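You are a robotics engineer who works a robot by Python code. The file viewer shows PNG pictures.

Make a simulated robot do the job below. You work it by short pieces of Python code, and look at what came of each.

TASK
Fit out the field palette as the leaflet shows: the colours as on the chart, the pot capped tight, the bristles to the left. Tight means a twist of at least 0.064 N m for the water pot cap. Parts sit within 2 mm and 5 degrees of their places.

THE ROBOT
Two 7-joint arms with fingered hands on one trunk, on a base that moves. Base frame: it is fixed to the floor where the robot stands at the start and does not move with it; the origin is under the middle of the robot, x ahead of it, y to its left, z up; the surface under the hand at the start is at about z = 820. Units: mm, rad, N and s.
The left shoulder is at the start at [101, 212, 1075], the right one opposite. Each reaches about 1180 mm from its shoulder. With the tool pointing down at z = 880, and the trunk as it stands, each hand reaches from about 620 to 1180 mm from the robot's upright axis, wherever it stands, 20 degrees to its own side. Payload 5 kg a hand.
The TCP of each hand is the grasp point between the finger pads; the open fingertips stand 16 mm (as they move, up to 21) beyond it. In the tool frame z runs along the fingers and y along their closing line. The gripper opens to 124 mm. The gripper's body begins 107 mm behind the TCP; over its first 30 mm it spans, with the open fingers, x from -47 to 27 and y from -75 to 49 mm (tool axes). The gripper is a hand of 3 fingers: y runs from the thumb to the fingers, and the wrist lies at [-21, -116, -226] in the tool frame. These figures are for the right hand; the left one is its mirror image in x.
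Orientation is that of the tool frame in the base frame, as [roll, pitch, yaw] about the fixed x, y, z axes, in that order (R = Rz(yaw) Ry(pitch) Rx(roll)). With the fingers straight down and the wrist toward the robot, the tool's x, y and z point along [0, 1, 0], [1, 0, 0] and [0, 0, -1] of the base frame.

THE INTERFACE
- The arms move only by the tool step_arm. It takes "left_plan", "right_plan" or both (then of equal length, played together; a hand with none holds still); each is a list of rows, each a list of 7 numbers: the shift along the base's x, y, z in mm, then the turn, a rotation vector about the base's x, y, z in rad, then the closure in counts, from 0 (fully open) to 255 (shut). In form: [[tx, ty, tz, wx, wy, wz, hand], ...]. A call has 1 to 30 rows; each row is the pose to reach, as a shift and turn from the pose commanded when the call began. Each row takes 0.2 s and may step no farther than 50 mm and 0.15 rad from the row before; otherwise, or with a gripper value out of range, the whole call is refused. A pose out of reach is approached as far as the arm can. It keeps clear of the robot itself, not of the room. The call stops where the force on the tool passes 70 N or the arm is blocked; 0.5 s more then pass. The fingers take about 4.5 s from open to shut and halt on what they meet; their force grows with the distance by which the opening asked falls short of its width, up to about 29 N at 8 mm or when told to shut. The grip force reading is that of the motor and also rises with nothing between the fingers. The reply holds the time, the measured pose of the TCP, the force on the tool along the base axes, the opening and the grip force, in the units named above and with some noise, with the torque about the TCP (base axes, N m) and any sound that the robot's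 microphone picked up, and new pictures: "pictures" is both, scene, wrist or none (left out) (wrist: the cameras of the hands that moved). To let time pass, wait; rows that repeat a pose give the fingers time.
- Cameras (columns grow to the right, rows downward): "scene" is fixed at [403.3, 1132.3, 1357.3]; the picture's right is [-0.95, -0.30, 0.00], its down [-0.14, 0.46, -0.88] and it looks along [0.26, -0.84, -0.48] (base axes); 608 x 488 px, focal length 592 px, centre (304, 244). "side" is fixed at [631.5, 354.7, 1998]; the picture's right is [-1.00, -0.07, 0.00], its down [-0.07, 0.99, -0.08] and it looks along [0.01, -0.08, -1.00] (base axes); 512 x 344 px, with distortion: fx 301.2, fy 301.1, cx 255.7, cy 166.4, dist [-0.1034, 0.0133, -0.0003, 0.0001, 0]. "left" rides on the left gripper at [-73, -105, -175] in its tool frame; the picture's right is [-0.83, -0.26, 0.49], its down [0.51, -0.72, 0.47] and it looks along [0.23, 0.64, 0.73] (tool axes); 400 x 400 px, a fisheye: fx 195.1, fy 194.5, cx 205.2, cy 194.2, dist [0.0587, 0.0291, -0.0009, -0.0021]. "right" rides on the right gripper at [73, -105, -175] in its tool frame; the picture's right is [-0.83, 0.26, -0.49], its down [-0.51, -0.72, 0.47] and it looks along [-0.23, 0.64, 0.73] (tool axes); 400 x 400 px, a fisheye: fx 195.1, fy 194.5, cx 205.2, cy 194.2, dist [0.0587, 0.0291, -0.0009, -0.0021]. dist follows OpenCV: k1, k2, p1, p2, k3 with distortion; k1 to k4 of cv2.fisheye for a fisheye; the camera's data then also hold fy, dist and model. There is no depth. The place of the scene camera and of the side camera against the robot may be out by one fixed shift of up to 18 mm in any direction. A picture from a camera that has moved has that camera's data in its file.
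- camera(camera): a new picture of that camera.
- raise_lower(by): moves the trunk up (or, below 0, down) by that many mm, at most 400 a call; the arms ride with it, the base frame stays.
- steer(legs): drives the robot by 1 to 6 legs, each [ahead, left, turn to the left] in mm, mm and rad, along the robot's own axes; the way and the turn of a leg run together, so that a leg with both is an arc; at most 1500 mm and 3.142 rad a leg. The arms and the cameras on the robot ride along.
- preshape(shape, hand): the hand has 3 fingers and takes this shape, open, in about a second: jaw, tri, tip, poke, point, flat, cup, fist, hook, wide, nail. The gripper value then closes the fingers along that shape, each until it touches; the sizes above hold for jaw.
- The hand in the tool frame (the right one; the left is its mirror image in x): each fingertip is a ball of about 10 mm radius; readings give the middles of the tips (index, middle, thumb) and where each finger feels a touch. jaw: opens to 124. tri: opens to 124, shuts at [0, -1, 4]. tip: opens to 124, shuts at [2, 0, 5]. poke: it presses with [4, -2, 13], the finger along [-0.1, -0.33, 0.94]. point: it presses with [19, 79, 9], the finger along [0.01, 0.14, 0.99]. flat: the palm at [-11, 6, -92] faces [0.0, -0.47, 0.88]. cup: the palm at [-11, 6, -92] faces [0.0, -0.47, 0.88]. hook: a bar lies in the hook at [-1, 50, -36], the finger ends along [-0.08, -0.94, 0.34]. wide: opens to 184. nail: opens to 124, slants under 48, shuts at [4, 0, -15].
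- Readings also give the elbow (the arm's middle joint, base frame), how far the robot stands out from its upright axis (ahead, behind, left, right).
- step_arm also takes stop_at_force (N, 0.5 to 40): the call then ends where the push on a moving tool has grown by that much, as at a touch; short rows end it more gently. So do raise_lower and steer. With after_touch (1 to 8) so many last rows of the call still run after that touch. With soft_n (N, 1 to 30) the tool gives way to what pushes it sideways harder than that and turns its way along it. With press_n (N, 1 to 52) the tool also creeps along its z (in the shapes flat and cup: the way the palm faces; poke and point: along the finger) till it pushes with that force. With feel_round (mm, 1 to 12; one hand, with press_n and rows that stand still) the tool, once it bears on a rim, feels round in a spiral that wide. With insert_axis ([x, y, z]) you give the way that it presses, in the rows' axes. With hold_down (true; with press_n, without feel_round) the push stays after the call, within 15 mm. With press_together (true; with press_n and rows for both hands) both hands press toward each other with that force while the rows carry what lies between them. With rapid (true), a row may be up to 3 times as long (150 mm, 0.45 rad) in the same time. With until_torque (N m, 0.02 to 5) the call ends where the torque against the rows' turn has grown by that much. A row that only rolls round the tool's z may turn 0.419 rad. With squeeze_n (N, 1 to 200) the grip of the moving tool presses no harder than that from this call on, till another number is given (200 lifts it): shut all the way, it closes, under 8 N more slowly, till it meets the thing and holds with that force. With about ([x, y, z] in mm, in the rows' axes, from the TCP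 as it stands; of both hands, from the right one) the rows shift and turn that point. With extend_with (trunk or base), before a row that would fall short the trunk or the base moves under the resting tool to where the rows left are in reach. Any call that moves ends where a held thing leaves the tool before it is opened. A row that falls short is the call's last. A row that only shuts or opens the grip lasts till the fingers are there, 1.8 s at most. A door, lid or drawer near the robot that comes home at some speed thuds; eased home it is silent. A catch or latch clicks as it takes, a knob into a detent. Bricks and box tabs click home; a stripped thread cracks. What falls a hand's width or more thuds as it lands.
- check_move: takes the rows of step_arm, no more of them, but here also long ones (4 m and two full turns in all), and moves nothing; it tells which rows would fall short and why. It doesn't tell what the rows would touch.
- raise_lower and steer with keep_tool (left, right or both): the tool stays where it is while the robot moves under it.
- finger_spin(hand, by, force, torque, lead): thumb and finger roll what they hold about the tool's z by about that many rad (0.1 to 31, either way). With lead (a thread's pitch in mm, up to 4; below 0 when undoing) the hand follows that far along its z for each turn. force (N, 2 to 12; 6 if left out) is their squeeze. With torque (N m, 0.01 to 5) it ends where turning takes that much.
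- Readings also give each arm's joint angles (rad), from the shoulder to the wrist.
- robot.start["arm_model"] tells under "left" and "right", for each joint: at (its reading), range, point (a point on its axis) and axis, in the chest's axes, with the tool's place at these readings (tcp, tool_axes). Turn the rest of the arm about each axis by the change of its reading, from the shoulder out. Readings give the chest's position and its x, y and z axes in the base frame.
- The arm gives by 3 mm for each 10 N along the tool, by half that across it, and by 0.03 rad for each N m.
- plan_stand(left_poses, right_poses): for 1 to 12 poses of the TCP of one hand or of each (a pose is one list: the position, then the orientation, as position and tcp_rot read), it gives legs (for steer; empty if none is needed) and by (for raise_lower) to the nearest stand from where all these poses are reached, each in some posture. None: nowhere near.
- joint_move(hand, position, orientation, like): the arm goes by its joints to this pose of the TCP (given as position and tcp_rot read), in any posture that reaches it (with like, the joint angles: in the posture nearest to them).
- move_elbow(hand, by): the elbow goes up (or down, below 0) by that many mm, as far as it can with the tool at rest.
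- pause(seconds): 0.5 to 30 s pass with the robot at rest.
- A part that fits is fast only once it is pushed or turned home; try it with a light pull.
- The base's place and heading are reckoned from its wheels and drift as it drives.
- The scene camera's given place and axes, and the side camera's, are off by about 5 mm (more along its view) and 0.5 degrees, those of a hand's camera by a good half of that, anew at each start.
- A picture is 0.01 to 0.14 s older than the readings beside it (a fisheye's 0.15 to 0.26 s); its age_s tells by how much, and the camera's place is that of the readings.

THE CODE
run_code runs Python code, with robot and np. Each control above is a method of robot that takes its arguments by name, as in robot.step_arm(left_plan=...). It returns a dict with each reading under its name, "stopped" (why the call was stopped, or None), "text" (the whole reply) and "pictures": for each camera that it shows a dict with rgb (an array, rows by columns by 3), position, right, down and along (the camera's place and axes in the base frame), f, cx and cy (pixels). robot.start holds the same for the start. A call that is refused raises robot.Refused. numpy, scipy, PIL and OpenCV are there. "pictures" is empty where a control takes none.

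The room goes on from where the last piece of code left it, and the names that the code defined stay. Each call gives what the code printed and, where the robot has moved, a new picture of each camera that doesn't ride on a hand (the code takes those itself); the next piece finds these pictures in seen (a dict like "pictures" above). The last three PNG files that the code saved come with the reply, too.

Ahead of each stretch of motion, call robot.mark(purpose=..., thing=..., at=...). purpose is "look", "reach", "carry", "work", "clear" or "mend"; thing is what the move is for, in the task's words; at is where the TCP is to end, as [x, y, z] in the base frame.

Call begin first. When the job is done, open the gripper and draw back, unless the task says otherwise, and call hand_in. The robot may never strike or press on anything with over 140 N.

Request:
begin()

```text
The code runs in /workdir/runs/start0.
clock: 0.0
left_position: [518.3, 425.5, 1141.9]
left_tcp_rot: [3.141, 0.001, 1.572]
left_wrist_force: [-0.2, -0.3, -0.5]
left_torque: [0.01, -0.02, -0.01]
left_finger_gap: 123.5
left_gripper_force: 0.1
left_shape: jaw
left_fingertips: [[-9.5, 70.8, 4.0], [15.9, 70.7, 5.2], [0.7, -71.6, 1.4]]
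left_joint angles: [0.815, 1.614, 0.574, 2.206, 1.663, -1.63, 0.66]
left_elbow: [125.6, 685.5, 1120.6]
right_position: [826.5, -76.5, 1038.4]
right_tcp_rot: [3.141, 0.0, 1.571]
right_wrist_force: [-0.4, 0.6, -0.4]
right_torque: [0.01, -0.01, 0.03]
right_finger_gap: 123.8
right_gripper_force: 0.0
right_shape: jaw
right_fingertips: [[9.3, 70.8, 3.9], [-15.5, 71.7, 4.9], [0.1, -71.9, 0.7]]
right_joint angles: [2.166, 0.583, -1.101, 1.742, -2.121, 1.696, -2.155]
right_elbow: [518.3, -447.0, 1071.6]
trunk travel left (down, up): [-264.0, 300.0]
robot x, y, heading: [-1.9, 3.1, 0.001]
stands out: [922.0, 299.0, 771.0, 540.0]
chest position: [84.9, -0.2, 1087.6]
chest axes: [[0.8018, 0.0, -0.5976], [0.0, 1.0, 0.0], [0.5976, 0.0, 0.8018]]
at 0 s; pictures: scene, side
```

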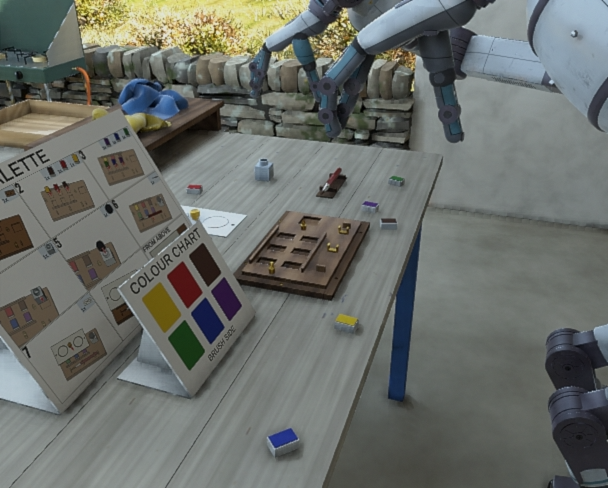

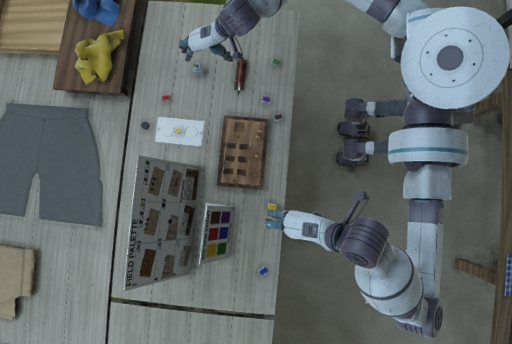

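```python
from PIL import Image
import cv2
print(robot.start.keys())
P={}
for c in ['scene','side','left','right']:
    r=robot.camera(camera=c)
    p=r['pictures'][c]; P[c]=p
    print(c,{k:v for k,v in p.items() if k!='rgb'})
def save(name,img,s=1,box=None):
    if box is not None:
        img=img[box[1]:box[3],box[0]:box[2]]
    if s!=1: img=cv2.resize(img,None,fx=s,fy=s,interpolation=cv2.INTER_CUBIC)
    Image.fromarray(img).save(name)
save('a.png',P['scene']['rgb'],2.5)
save('b.png',P['left']['rgb'],2.5)
save('c.png',P['right']['rgb'],2.5)
print(robot.start['arm_model'])
```

```text
dict_keys(['stopped', 'text', 'clock', 'left_position', 'left_tcp_rot', 'left_wrist_force', 'left_torque', 'left_finger_gap', 'left_gripper_force', 'left_shape', 'left_fingertips', 'left_joint angles', 'left_elbow', 'right_position', 'right_tcp_rot', 'right_wrist_force', 'right_torque', 'right_finger_gap', 'right_gripper_force', 'right_shape', 'right_fingertips', 'right_joint angles', 'right_elbow', 'trunk travel left (down, up)', 'robot x, y, heading', 'stands out', 'chest position', 'chest axes', 'pictures', 'arm_model'])
scene {'position': array([ 403.3, 1132.3, 1357.3]), 'right': array([-0.9535, -0.3015,  0.    ]), 'down': array([-0.1443,  0.4563, -0.878 ]), 'along': array([ 0.2647, -0.8372, -0.4786]), 'f': 592.3, 'cx': 304.0, 'cy': 244.0, 'age_s': 0.044}
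side {'position': array([ 631.5,  354.7, 1998. ]), 'right': array([-0.9974, -0.0722,  0.    ]), 'down': array([-0.072 ,  0.9944, -0.0771]), 'along': array([ 0.0056, -0.0769, -0.997 ]), 'f': 301.2, 'cx': 255.7, 'cy': 166.4, 'fy': 301.1, 'dist': array([-1.034e-01,  1.330e-02, -3.000e-04,  1.000e-04,  0.000e+00]), 'model': 'radial', 'age_s': 0.044}
left {'position': array([ 412.7,  352. , 1315.5]), 'right': array([-0.2637, -0.83  , -0.4915]), 'down': array([-0.7219,  0.5077, -0.4702]), 'along': array([ 0.6398,  0.2309, -0.7331]), 'f': 195.1, 'cx': 205.2, 'cy': 194.2, 'fy': 194.5, 'dist': array([ 0.0587,  0.0291, -0.0009, -0.0021]), 'model': 'fisheye', 'age_s': 0.191}
right {'position': array([ 7.2150e+02, -1.2000e+00,  1.2142e+03]), 'right': array([ 0.2609, -0.8302,  0.4929]), 'down': array([-0.723 , -0.5063, -0.4701]), 'along': array([ 0.6398, -0.2337, -0.7322]), 'f': 195.1, 'cx': 205.2, 'cy': 194.2, 'fy': 194.5, 'dist': array([ 0.0587,  0.0291, -0.0009, -0.0021]), 'model': 'fisheye', 'age_s': 0.188}
{'left': {'at': [0.81559, 1.61408, 0.57456, 2.20662, 1.66365, -1.63101, 0.66026], 'range': [[-1.15192, 2.96706], [-0.40143, 2.56563], [-2.56563, 2.56563], [0.03491, 2.51327], [-2.86234, 2.86234], [-2.00713, 2.00713], [-3.00197, 3.00197]], 'point': [[20.0, 127.9, 0.0], [20.0, 211.7, 0.0], [15.5, 355.1, 4.3], [11.4, 688.8, 49.5], [37.4, 630.7, 180.7], [86.5, 446.9, 413.0], [139.3, 446.8, 397.5]], 'axis': [[0.0, -1.0, 0.0], [0.6855, 0.0, 0.7281], [0.0316, -0.9991, -0.0297], [0.9832, 0.0364, -0.1791], [-0.1636, 0.6122, -0.7736], [-0.1724, -0.7898, -0.5886], [-0.9598, 0.0002, 0.2808]], 'slides': [False, False, False, False, False, False, False], 'tcp': [314.1, 425.5, 301.3], 'tool_axes': [[0.0002, 1.0, 0.0], [0.8019, -0.0001, 0.5975], [0.5975, -0.0001, -0.8019]]}, 'right': {'at': [2.16665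, 0.58207, -1.10148, 1.74097, -2.1204, 1.69698, -2.15513], 'range': [[-1.15192, 2.96706], [-0.40143, 2.56563], [-2.56563, 2.56563], [0.03491, 2.51327], [-2.86234, 2.86234], [-2.00713, 2.00713], [-3.00197, 3.00197]], 'point': [[20.0, -128.0, 0.0], [20.0, -211.7, 0.0], [119.2, -290.6, 67.3], [356.2, -448.0, 247.6], [386.3, -346.0, 347.3], [396.1, -97.5, 515.7], [448.9, -97.5, 500.3]], 'axis': [[0.0, -1.0, 0.0], [0.5612, 0.0, -0.8277], [0.6914, -0.5498, 0.4687], [-0.7063, -0.3778, 0.5987], [0.0328, 0.8274, 0.5607], [-0.2341, 0.5517, -0.8005], [0.9598, 0.0001, -0.2807]], 'slides': [False, False, False, False, False, False, False], 'tcp': [623.7, -76.2, 404.1], 'tool_axes': [[0.0, 1.0, 0.0001], [0.8018, 0.0, 0.5976], [0.5976, 0.0001, -0.8018]]}}
at 0 s; pictures: a.png, b.png, c.png
```

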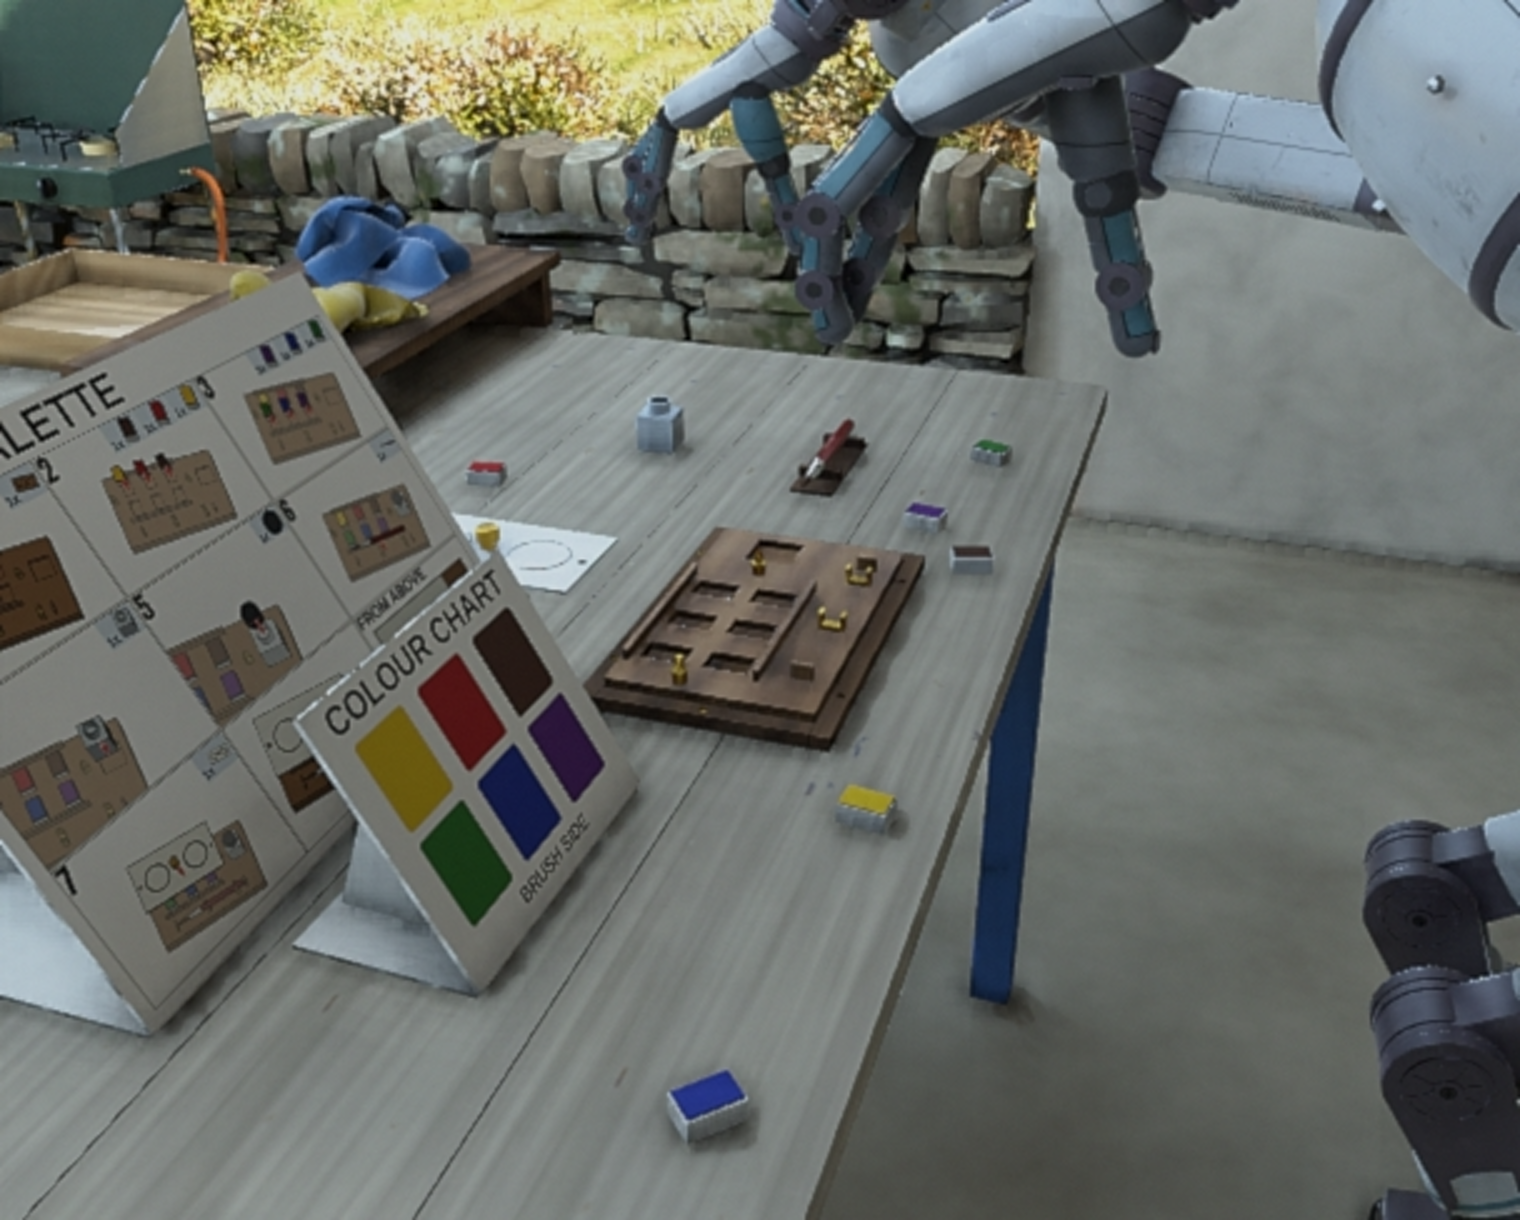

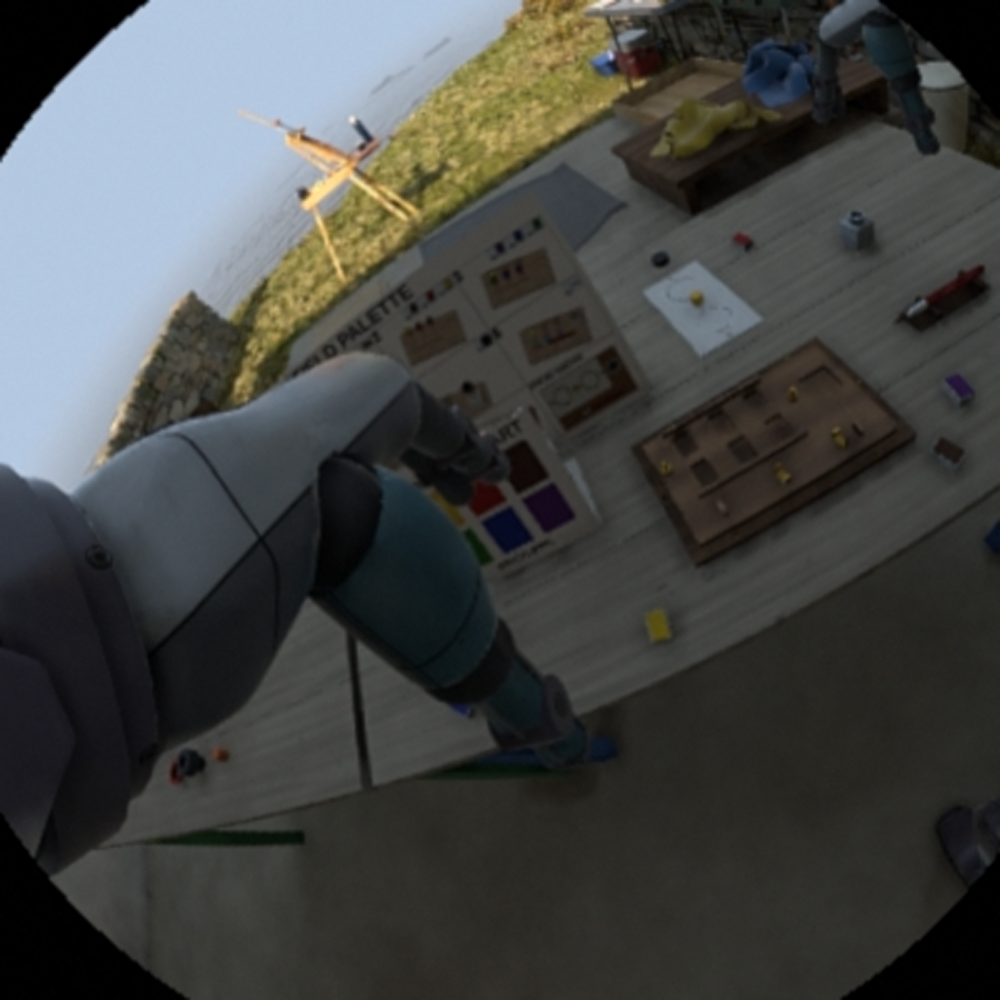

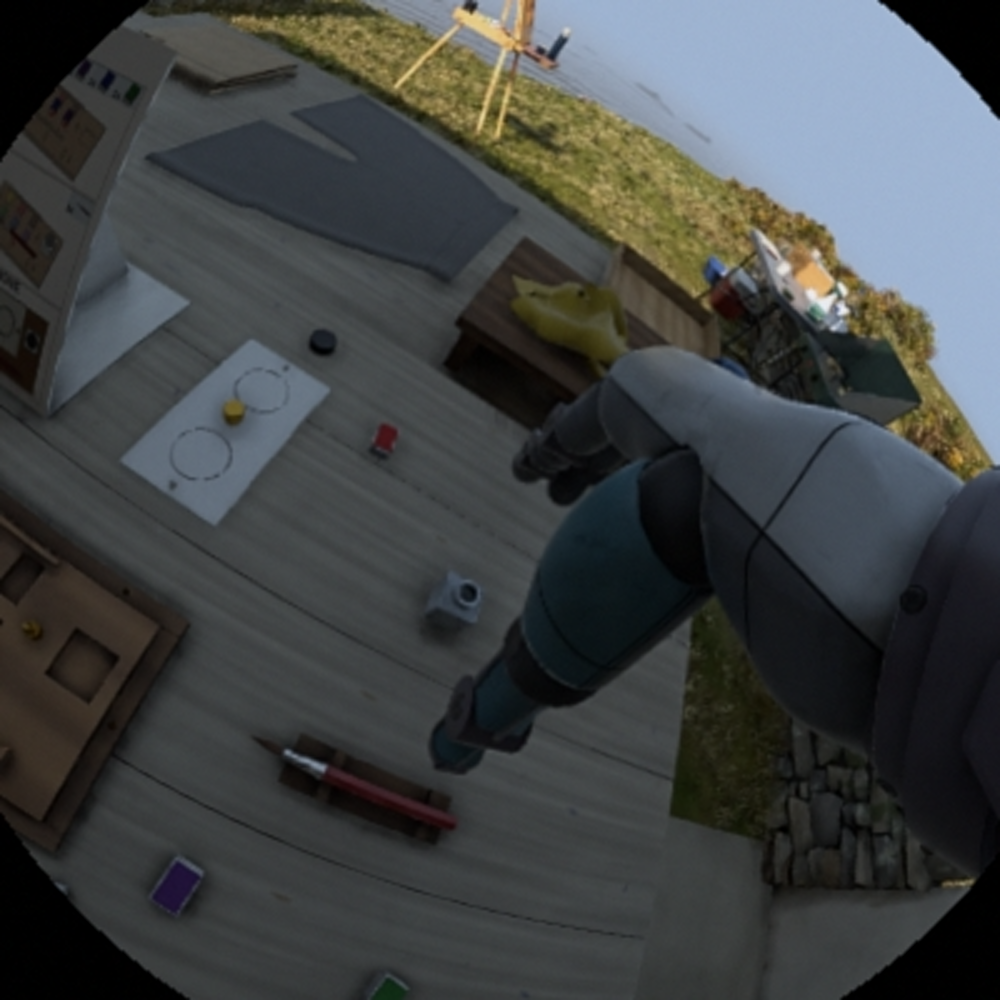

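```python
def shot(c,n=6):
    ims=[];
    for i in range(n):
        p=robot.camera(camera=c)['pictures'][c]; ims.append(p['rgb'].astype(np.float32))
        if i==0: acc={k:[np.array(p[k],float)] for k in ['position','right','down','along']}
        else:
            for k in acc: acc[k].append(np.array(p[k],float))
    q=dict(p); q['f32']=np.mean(ims,0); q['rgb']=np.clip(q['f32']+.5,0,255).astype(np.uint8)
    for k in acc: q[k]=np.mean(acc[k],0)
    q['name']=c
    return q
S0={c:shot(c,12) for c in ['scene','side','left','right']}
def gam(img,g=0.7): return (255*(img/255.)**g).astype(np.uint8)
save('a.png',gam(S0['scene']['rgb']),5,(0,100,260,420))
save('b.png',gam(S0['side']['rgb']),6,(110,30,310,300))
save('c.png',gam(S0['scene']['rgb']),6,(170,140,420,340))
print(robot.camera(camera='side')['clock'] if 'clock' in robot.camera(camera='side') else '')
```

```text
at 0 s; pictures: a.png, b.png, c.png
```

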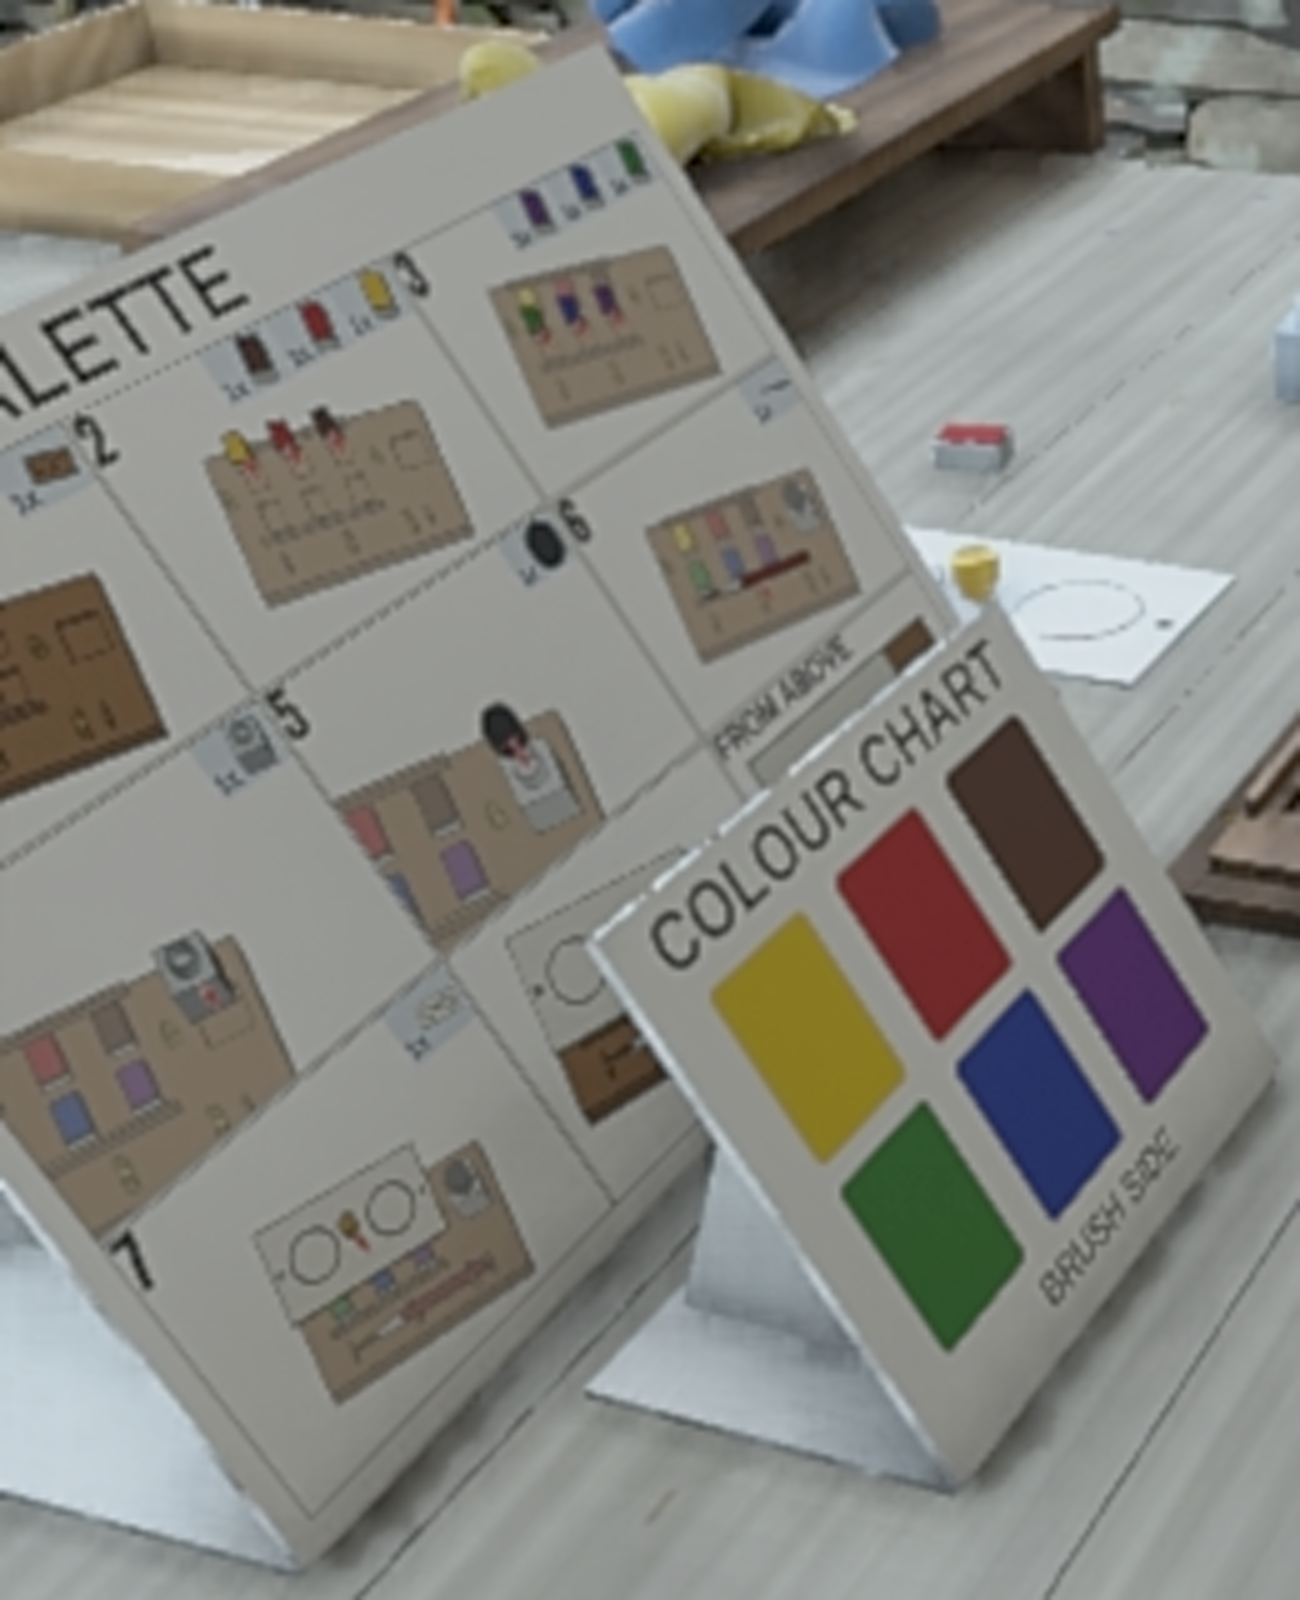

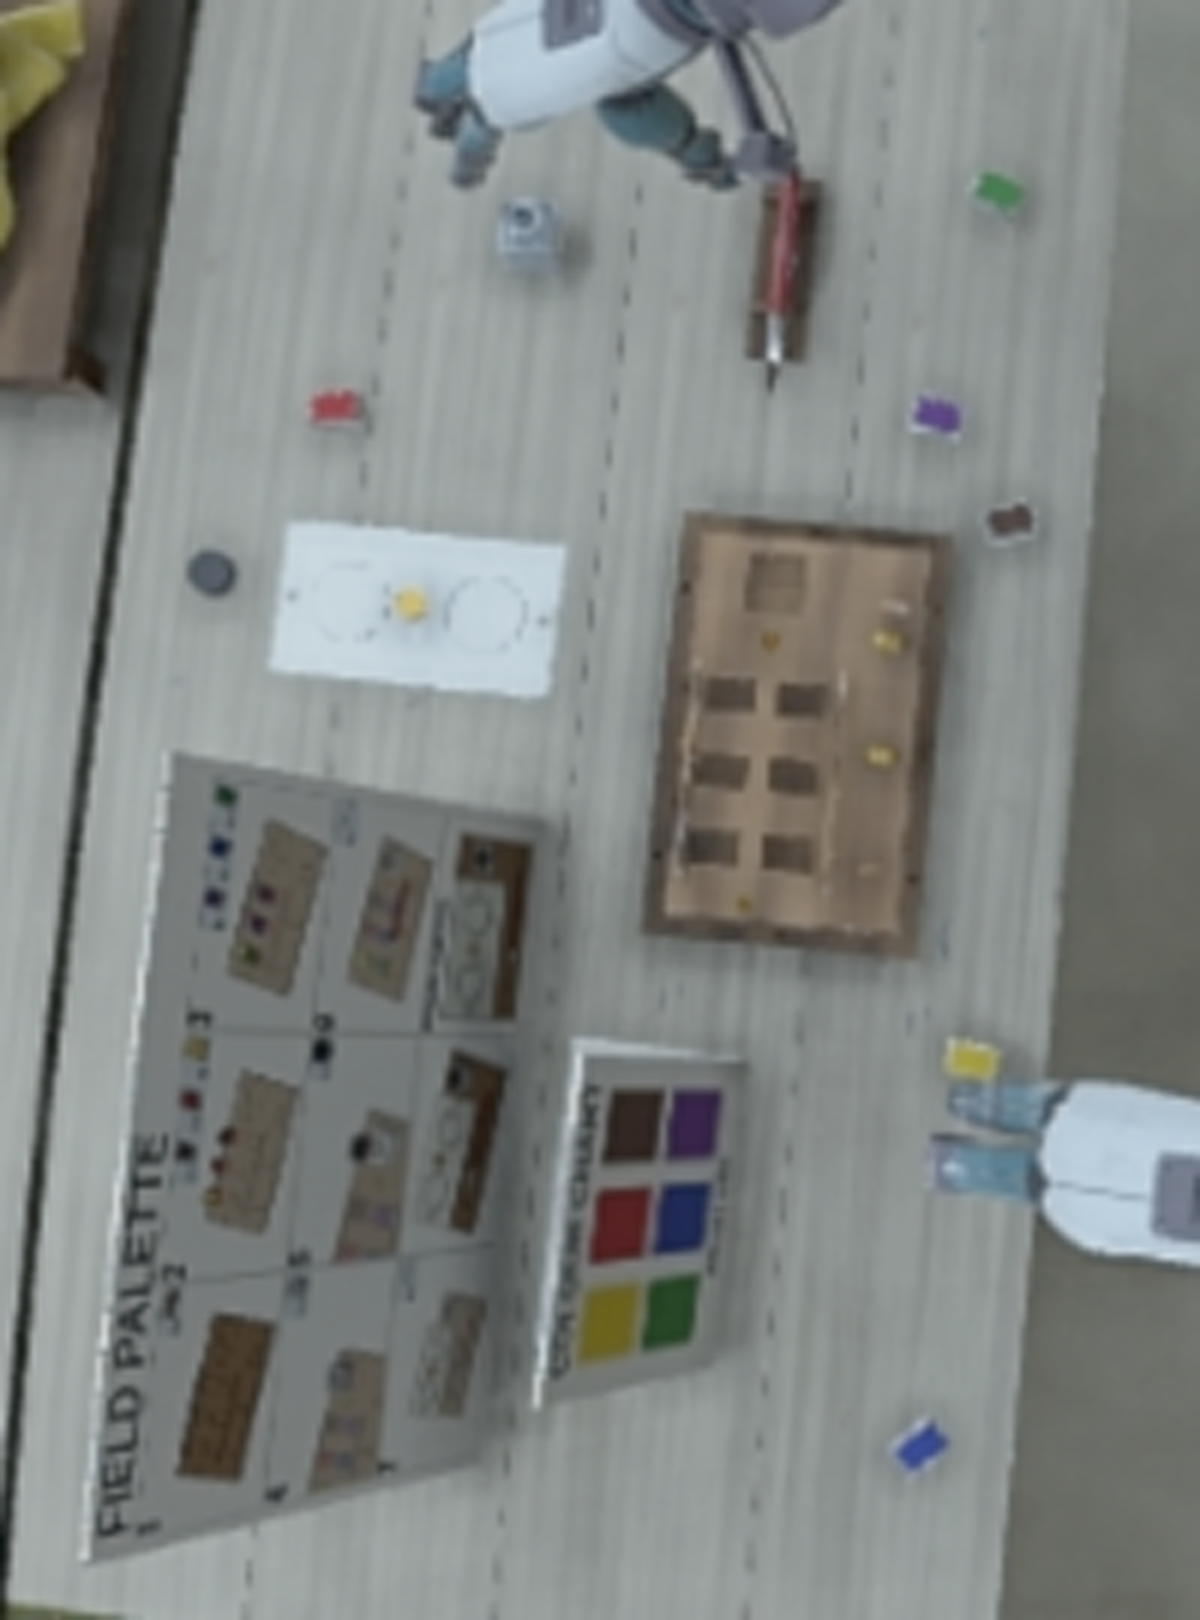

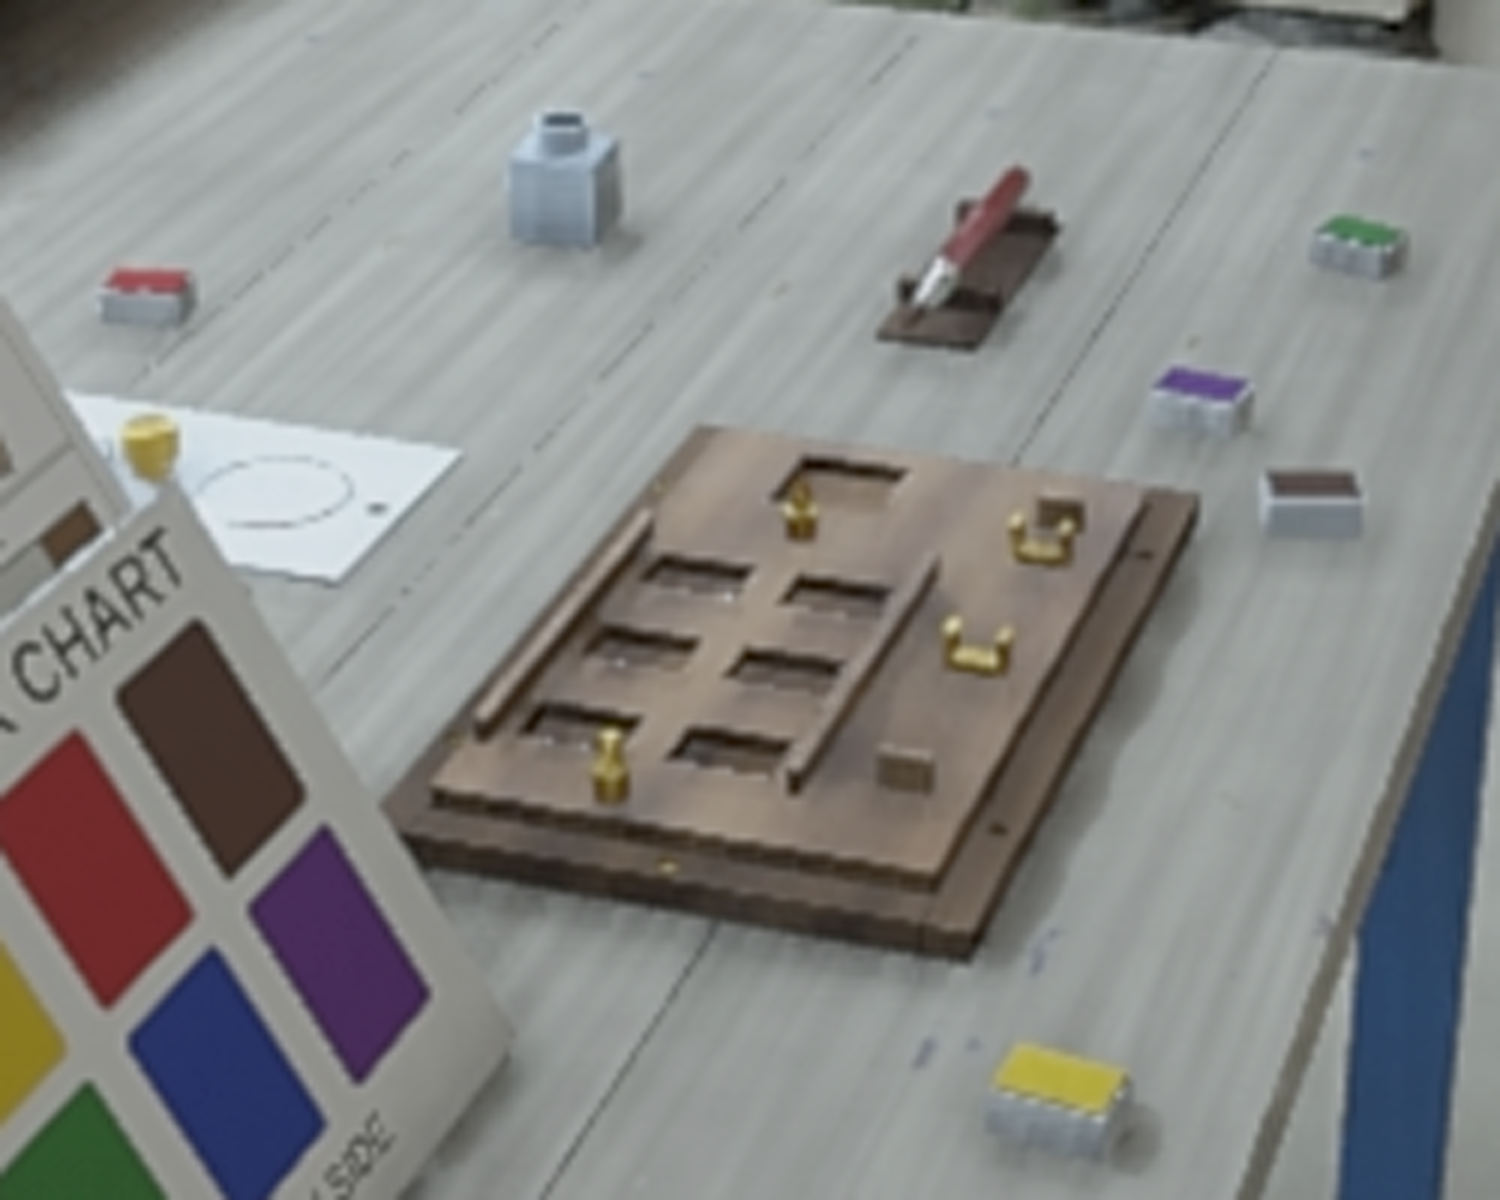

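```python
from scipy.spatial.transform import Rotation as Rot
from scipy.optimize import least_squares
np.set_printoptions(precision=2,suppress=True,linewidth=160)
def camR(p):
    M=np.array([p['right'],p['down'],p['along']],float)
    U,s,Vt=np.linalg.svd(M); return U@Vt
def proj(p,X):
    X=np.asarray(X,float); sh=X.shape[:-1]; X=X.reshape(-1,3)
    c=(X-p['position'])@camR(p).T
    fx=p['f']; fy=p.get('fy',fx); m=p.get('model')
    if m=='fisheye':
        r=np.hypot(c[:,0],c[:,1])+1e-12; th=np.arctan2(r,c[:,2]); k=p['dist']
        td=th*(1+k[0]*th**2+k[1]*th**4+k[2]*th**6+k[3]*th**8)
        x=c[:,0]/r*td; y=c[:,1]/r*td
    else:
        x=c[:,0]/c[:,2]; y=c[:,1]/c[:,2]
        if m=='radial':
            k1,k2,p1,p2,k3=p['dist']; r2=x*x+y*y; d=1+k1*r2+k2*r2**2+k3*r2**3
            x,y=x*d+2*p1*x*y+p2*(r2+2*x*x), y*d+p1*(r2+2*y*y)+2*p2*x*y
    return np.stack([fx*x+p['cx'],fy*y+p['cy']],-1).reshape(sh+(2,))
def ray(p,uv):
    fx=p['f']; fy=p.get('fy',fx); m=p.get('model')
    x=(uv[0]-p['cx'])/fx; y=(uv[1]-p['cy'])/fy
    if m=='fisheye':
        td=np.hypot(x,y)+1e-12; th=td; k=p['dist']
        for i in range(30):
            f=th*(1+k[0]*th**2+k[1]*th**4+k[2]*th**6+k[3]*th**8)-td
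            th-=f/(1+3*k[0]*th**2+5*k[1]*th**4+7*k[2]*th**6+9*k[3]*th**8)
        d=np.array([x/td*np.sin(th),y/td*np.sin(th),np.cos(th)])
    else:
        if m=='radial':
            q=cv2.undistortPoints(np.array([[[x,y]]],float),np.eye(3),np.array(p['dist']))[0,0]; x,y=q
        d=np.array([x,y,1.]); d/=np.linalg.norm(d)
    return d@camR(p)
def onz(p,uv,z):
    d=ray(p,uv); return p['position']+d*(z-p['position'][2])/d[2]
def tri(obs):
    A=np.zeros((3,3));b=np.zeros(3)
    for p,uv in obs:
        d=ray(p,uv);M=np.eye(3)-np.outer(d,d);A+=M;b+=M@p['position']
    X=np.linalg.solve(A,b)
    return X,[np.round(proj(p,X)-uv,1).tolist() for p,uv in obs]
def ortho(p,cx,cy,z,half,s,g=0.7,grid=None,yaw=0,hy=None):
    # up = +x, left = +y
    hy=hy or half
    n=int(2*half*s); m=int(2*hy*s)
    a=half-(np.arange(n)+.5)/s; b=hy-(np.arange(m)+.5)/s
    A,B=np.meshgrid(a,b,indexing='ij')
    X=np.stack([cx+A*np.cos(yaw)-B*np.sin(yaw),cy+A*np.sin(yaw)+B*np.cos(yaw),np.full_like(A,z)],-1)
    uv=proj(p,X).astype(np.float32)
    src=p.get('f32',p['rgb'].astype(np.float32))
    im=cv2.remap(src,uv[...,0],uv[...,1],cv2.INTER_CUBIC)
    im=np.ascontiguousarray(gam(np.clip(im,0,255),g))
    if grid:
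        for x in np.arange(np.ceil((cx-half)/grid)*grid,cx+half,grid):
            r=int(round((cx+half-x)*s-.5)); cv2.line(im,(0,r),(12,r),(0,255,255),1); cv2.putText(im,str(int(x)),(14,r+4),0,.4,(0,255,255))
            for y in np.arange(np.ceil((cy-hy)/grid)*grid,cy+hy,grid):
                c=int(round((cy+hy-y)*s-.5)); cv2.drawMarker(im,(c,r),(0,255,255),cv2.MARKER_CROSS,5)
        for y in np.arange(np.ceil((cy-hy)/grid)*grid,cy+hy,grid):
            c=int(round((cy+hy-y)*s-.5)); cv2.putText(im,str(int(y)),(c-12,12),0,.4,(0,255,255))
    return im
save('a.png',ortho(S0['side'],780,280,830,300,1.7,grid=50,hy=450))
save('b.png',ortho(S0['scene'],780,280,830,300,1.7,grid=50,hy=450))
save('c.png',np.vstack([ortho(S0['right'],780,280,830,300,1.5,grid=50,hy=450,g=.55),ortho(S0['left'],780,280,830,300,1.5,grid=50,hy=450,g=.55)]))
```

```text
at 0 s; pictures: a.png, b.png, c.png
```

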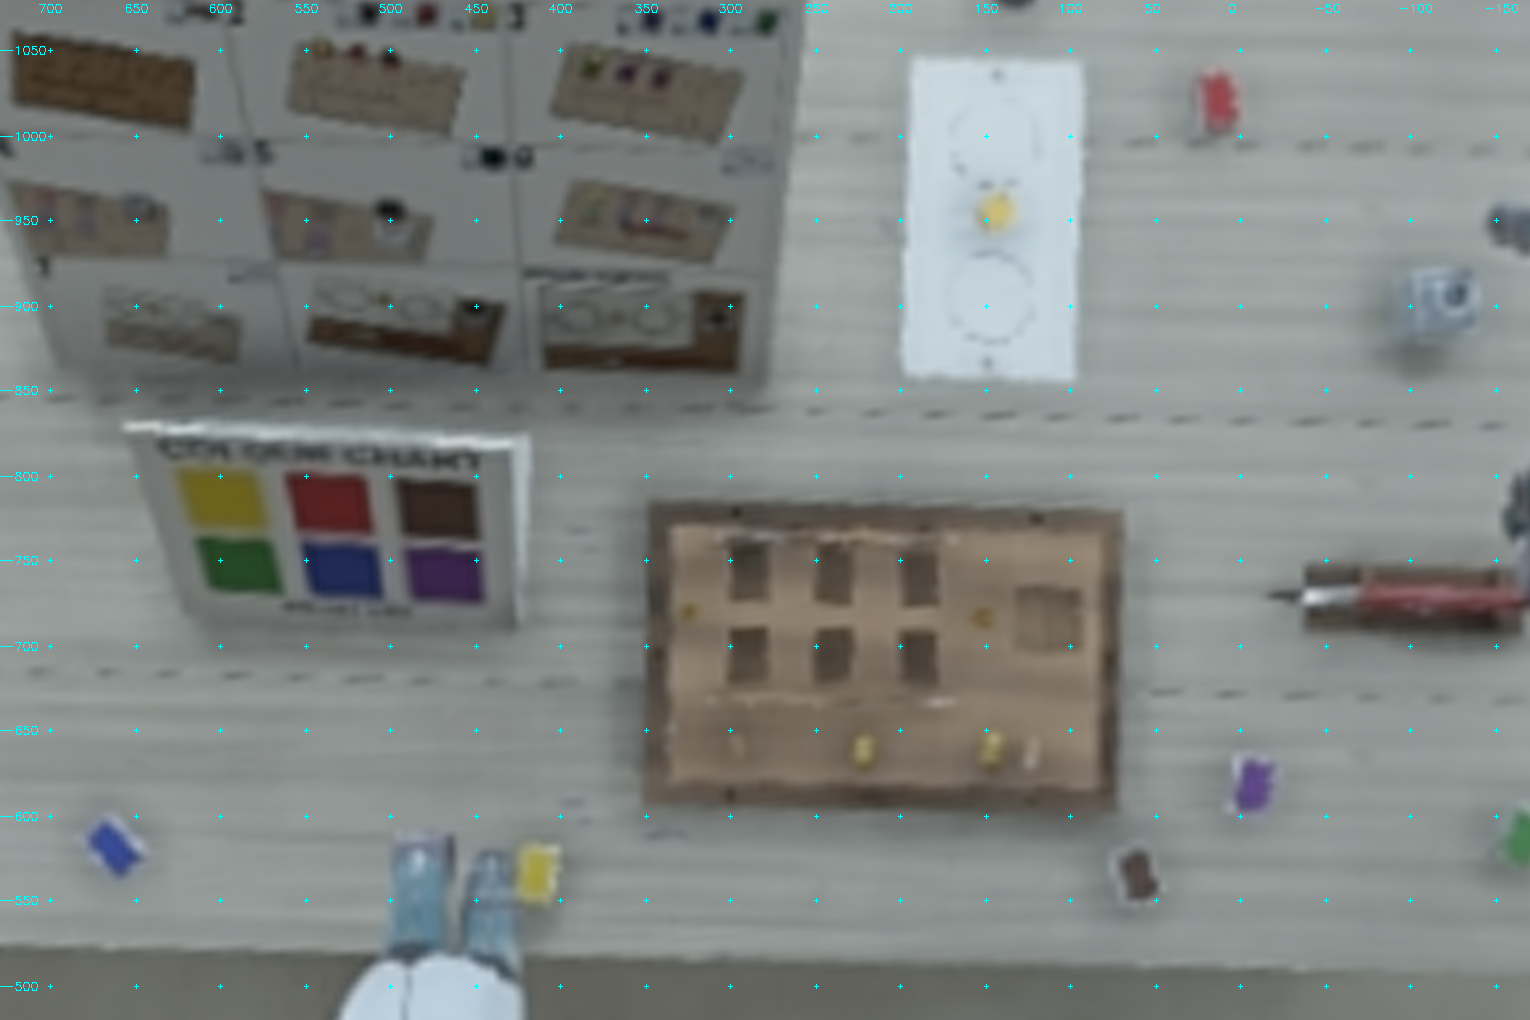

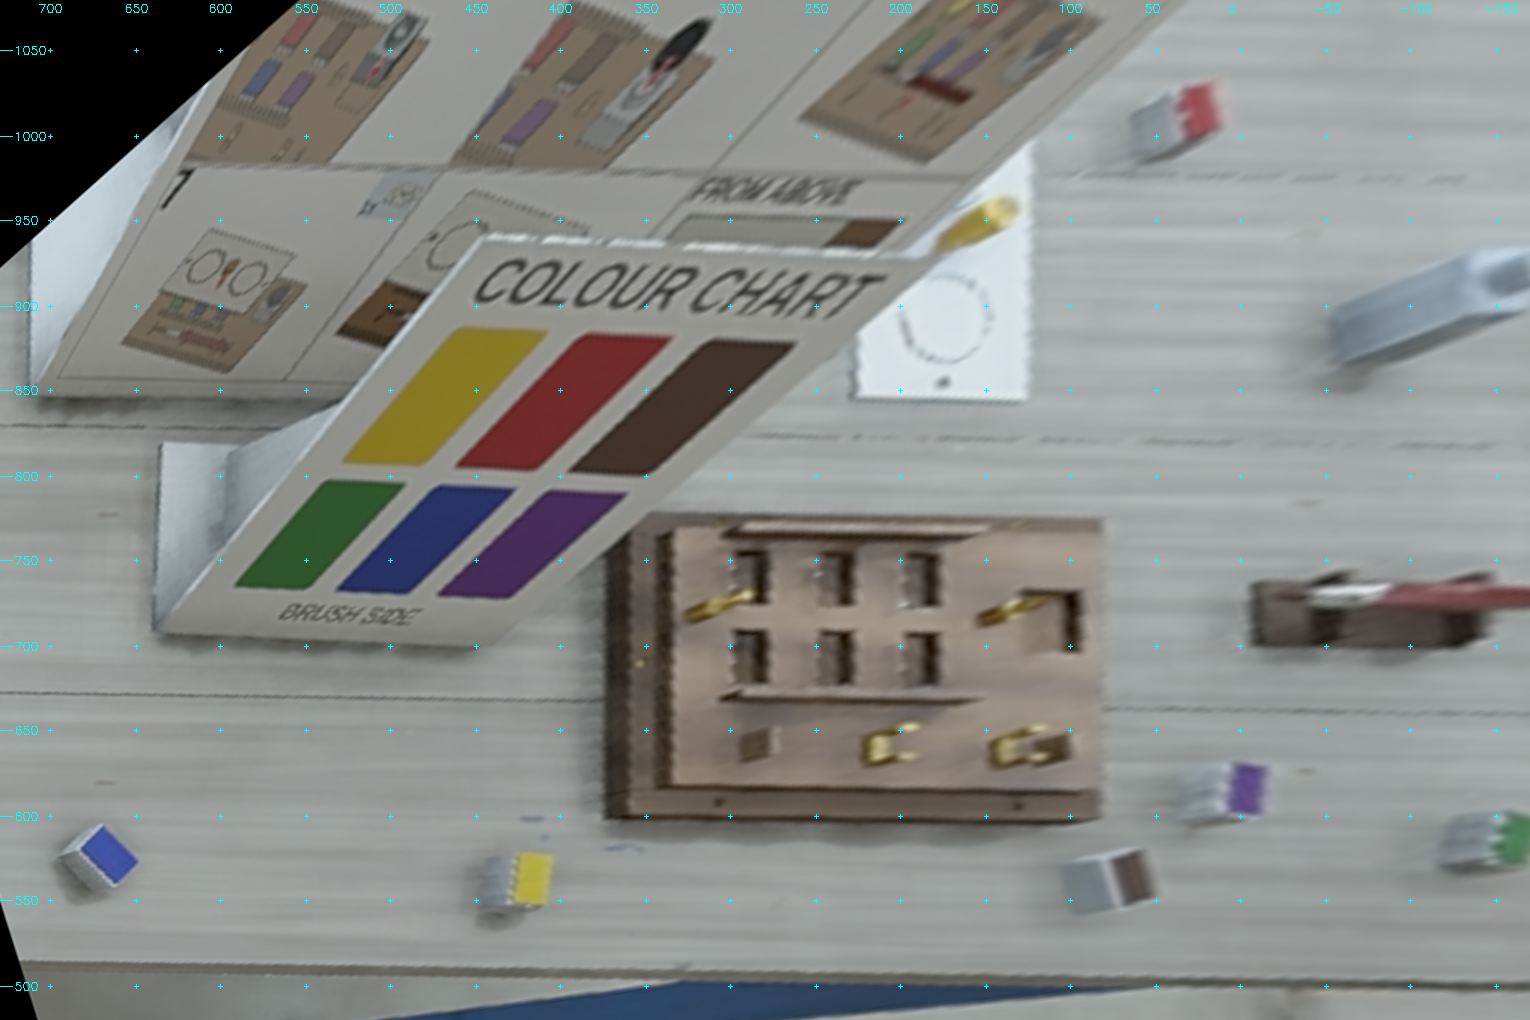

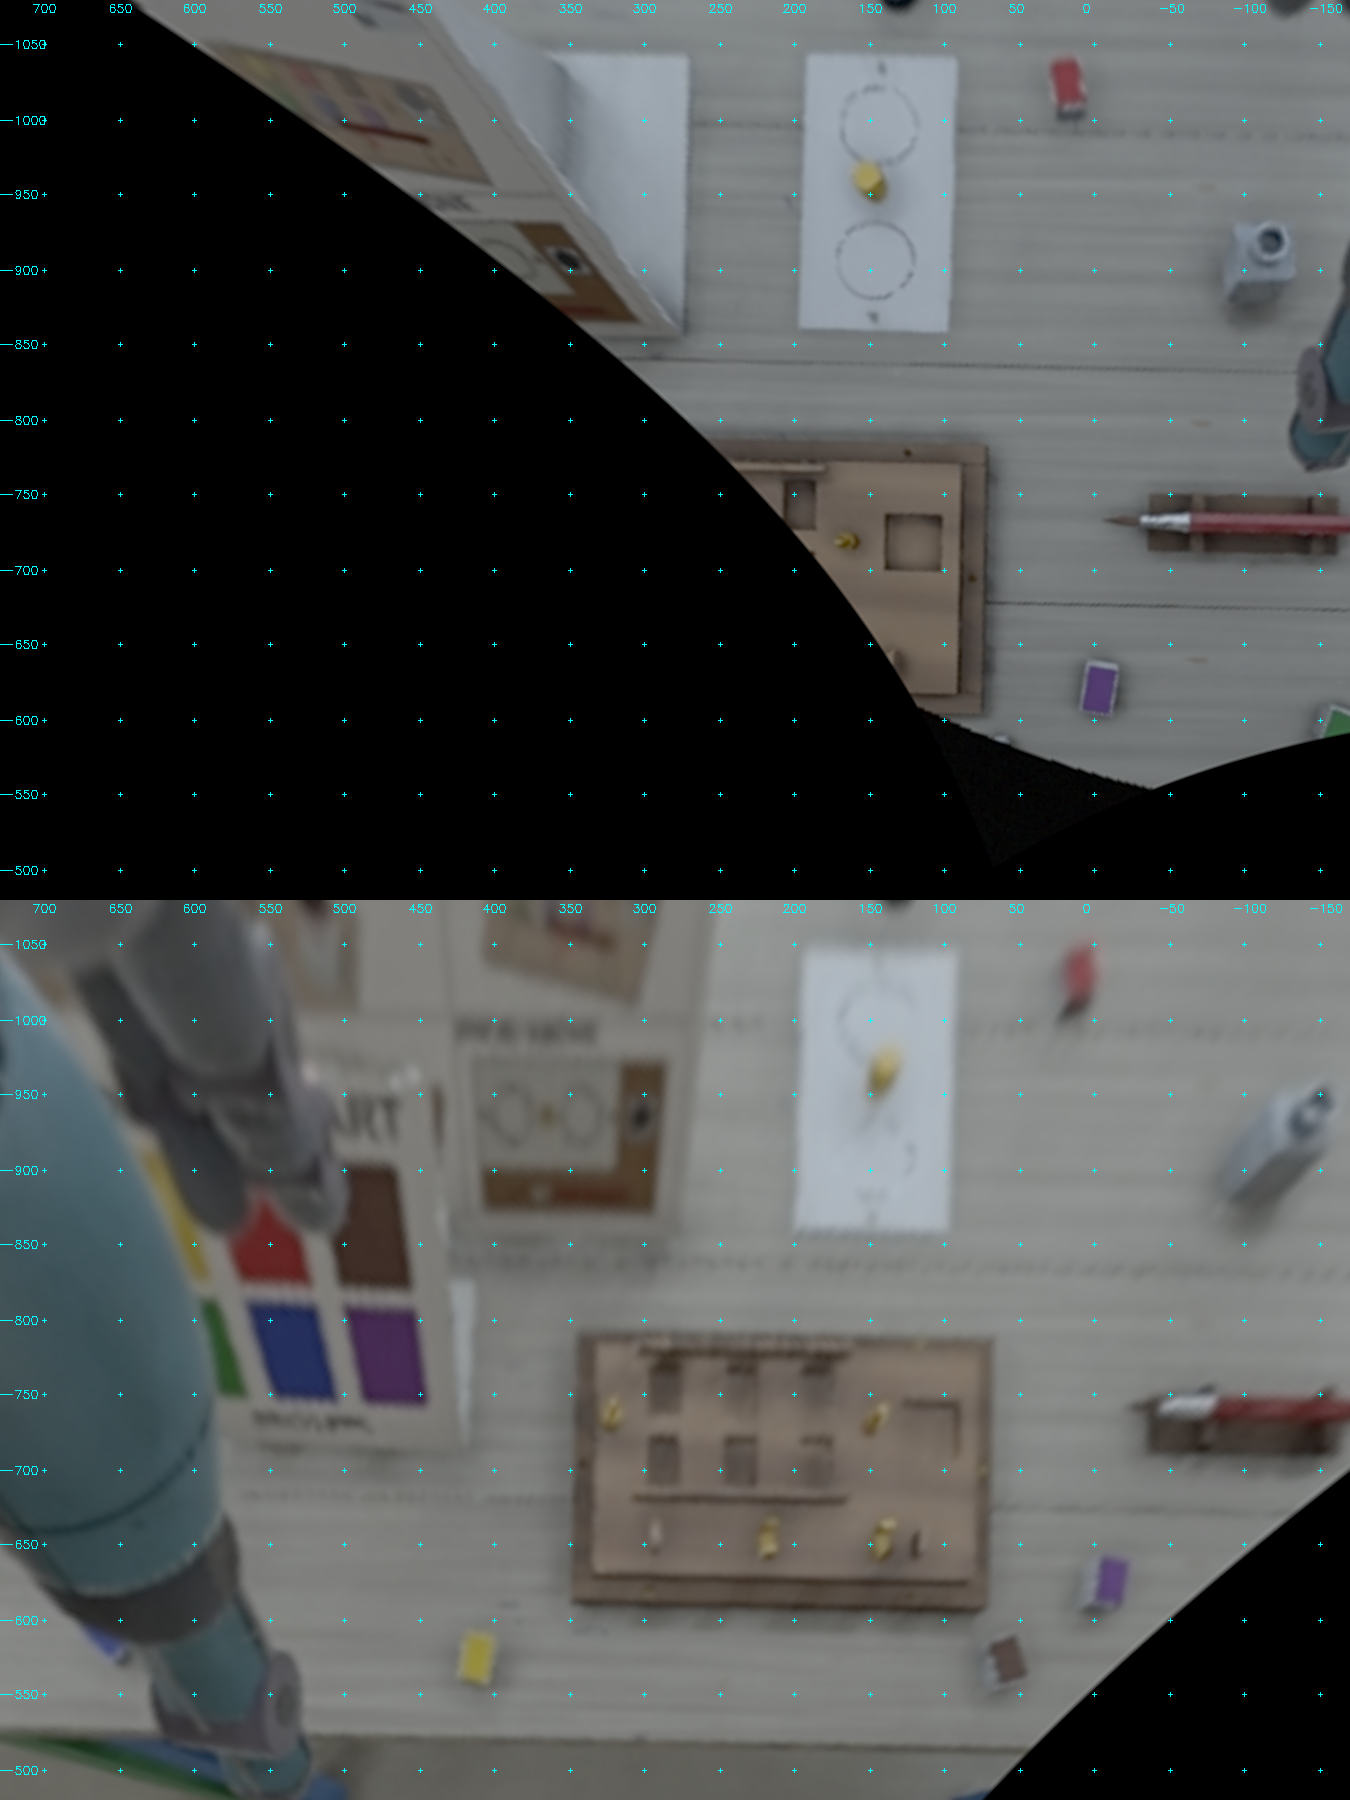

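```python
def crop(p,u,v,h,s,g=0.7,tick=5):
    # pixel centres at integer coords
    n=int(2*h*s); a=u-h+(np.arange(n)+.5)/s; b=v-h+(np.arange(n)+.5)/s
    U,V=np.meshgrid(a,b)
    src=p.get('f32',p['rgb'].astype(np.float32))
    im=np.ascontiguousarray(gam(np.clip(cv2.remap(src,U.astype(np.float32),V.astype(np.float32),cv2.INTER_CUBIC),0,255),g))
    if tick:
        for x in np.arange(np.ceil((u-h)/tick)*tick,u+h,tick):
            c=int((x-u+h)*s); cv2.putText(im,str(int(x)),(c-10,10),0,.35,(0,255,255))
            for y in np.arange(np.ceil((v-h)/tick)*tick,v+h,tick):
                cv2.drawMarker(im,(c,int((y-v+h)*s)),(0,255,255),cv2.MARKER_CROSS,3)
        for y in np.arange(np.ceil((v-h)/tick)*tick,v+h,tick):
            cv2.putText(im,str(int(y)),(0,int((y-v+h)*s)+4),0,.35,(0,255,255))
    return im
sc=S0['scene']
save('a.png',np.vstack([np.hstack([crop(sc,283,441,24,10),crop(sc,346,323,24,10),crop(sc,380,214,24,10)]),np.hstack([crop(sc,264,170,24,10),crop(sc,332,182,24,10),crop(sc,196,205,24,10)])]))
save('b.png',crop(sc,300,255,70,10,tick=10))
save('c.png',crop(S0['right'],100,250,130,5.5,tick=20,g=.5))
```

```text
at 0 s; pictures: a.png, b.png, c.png
```

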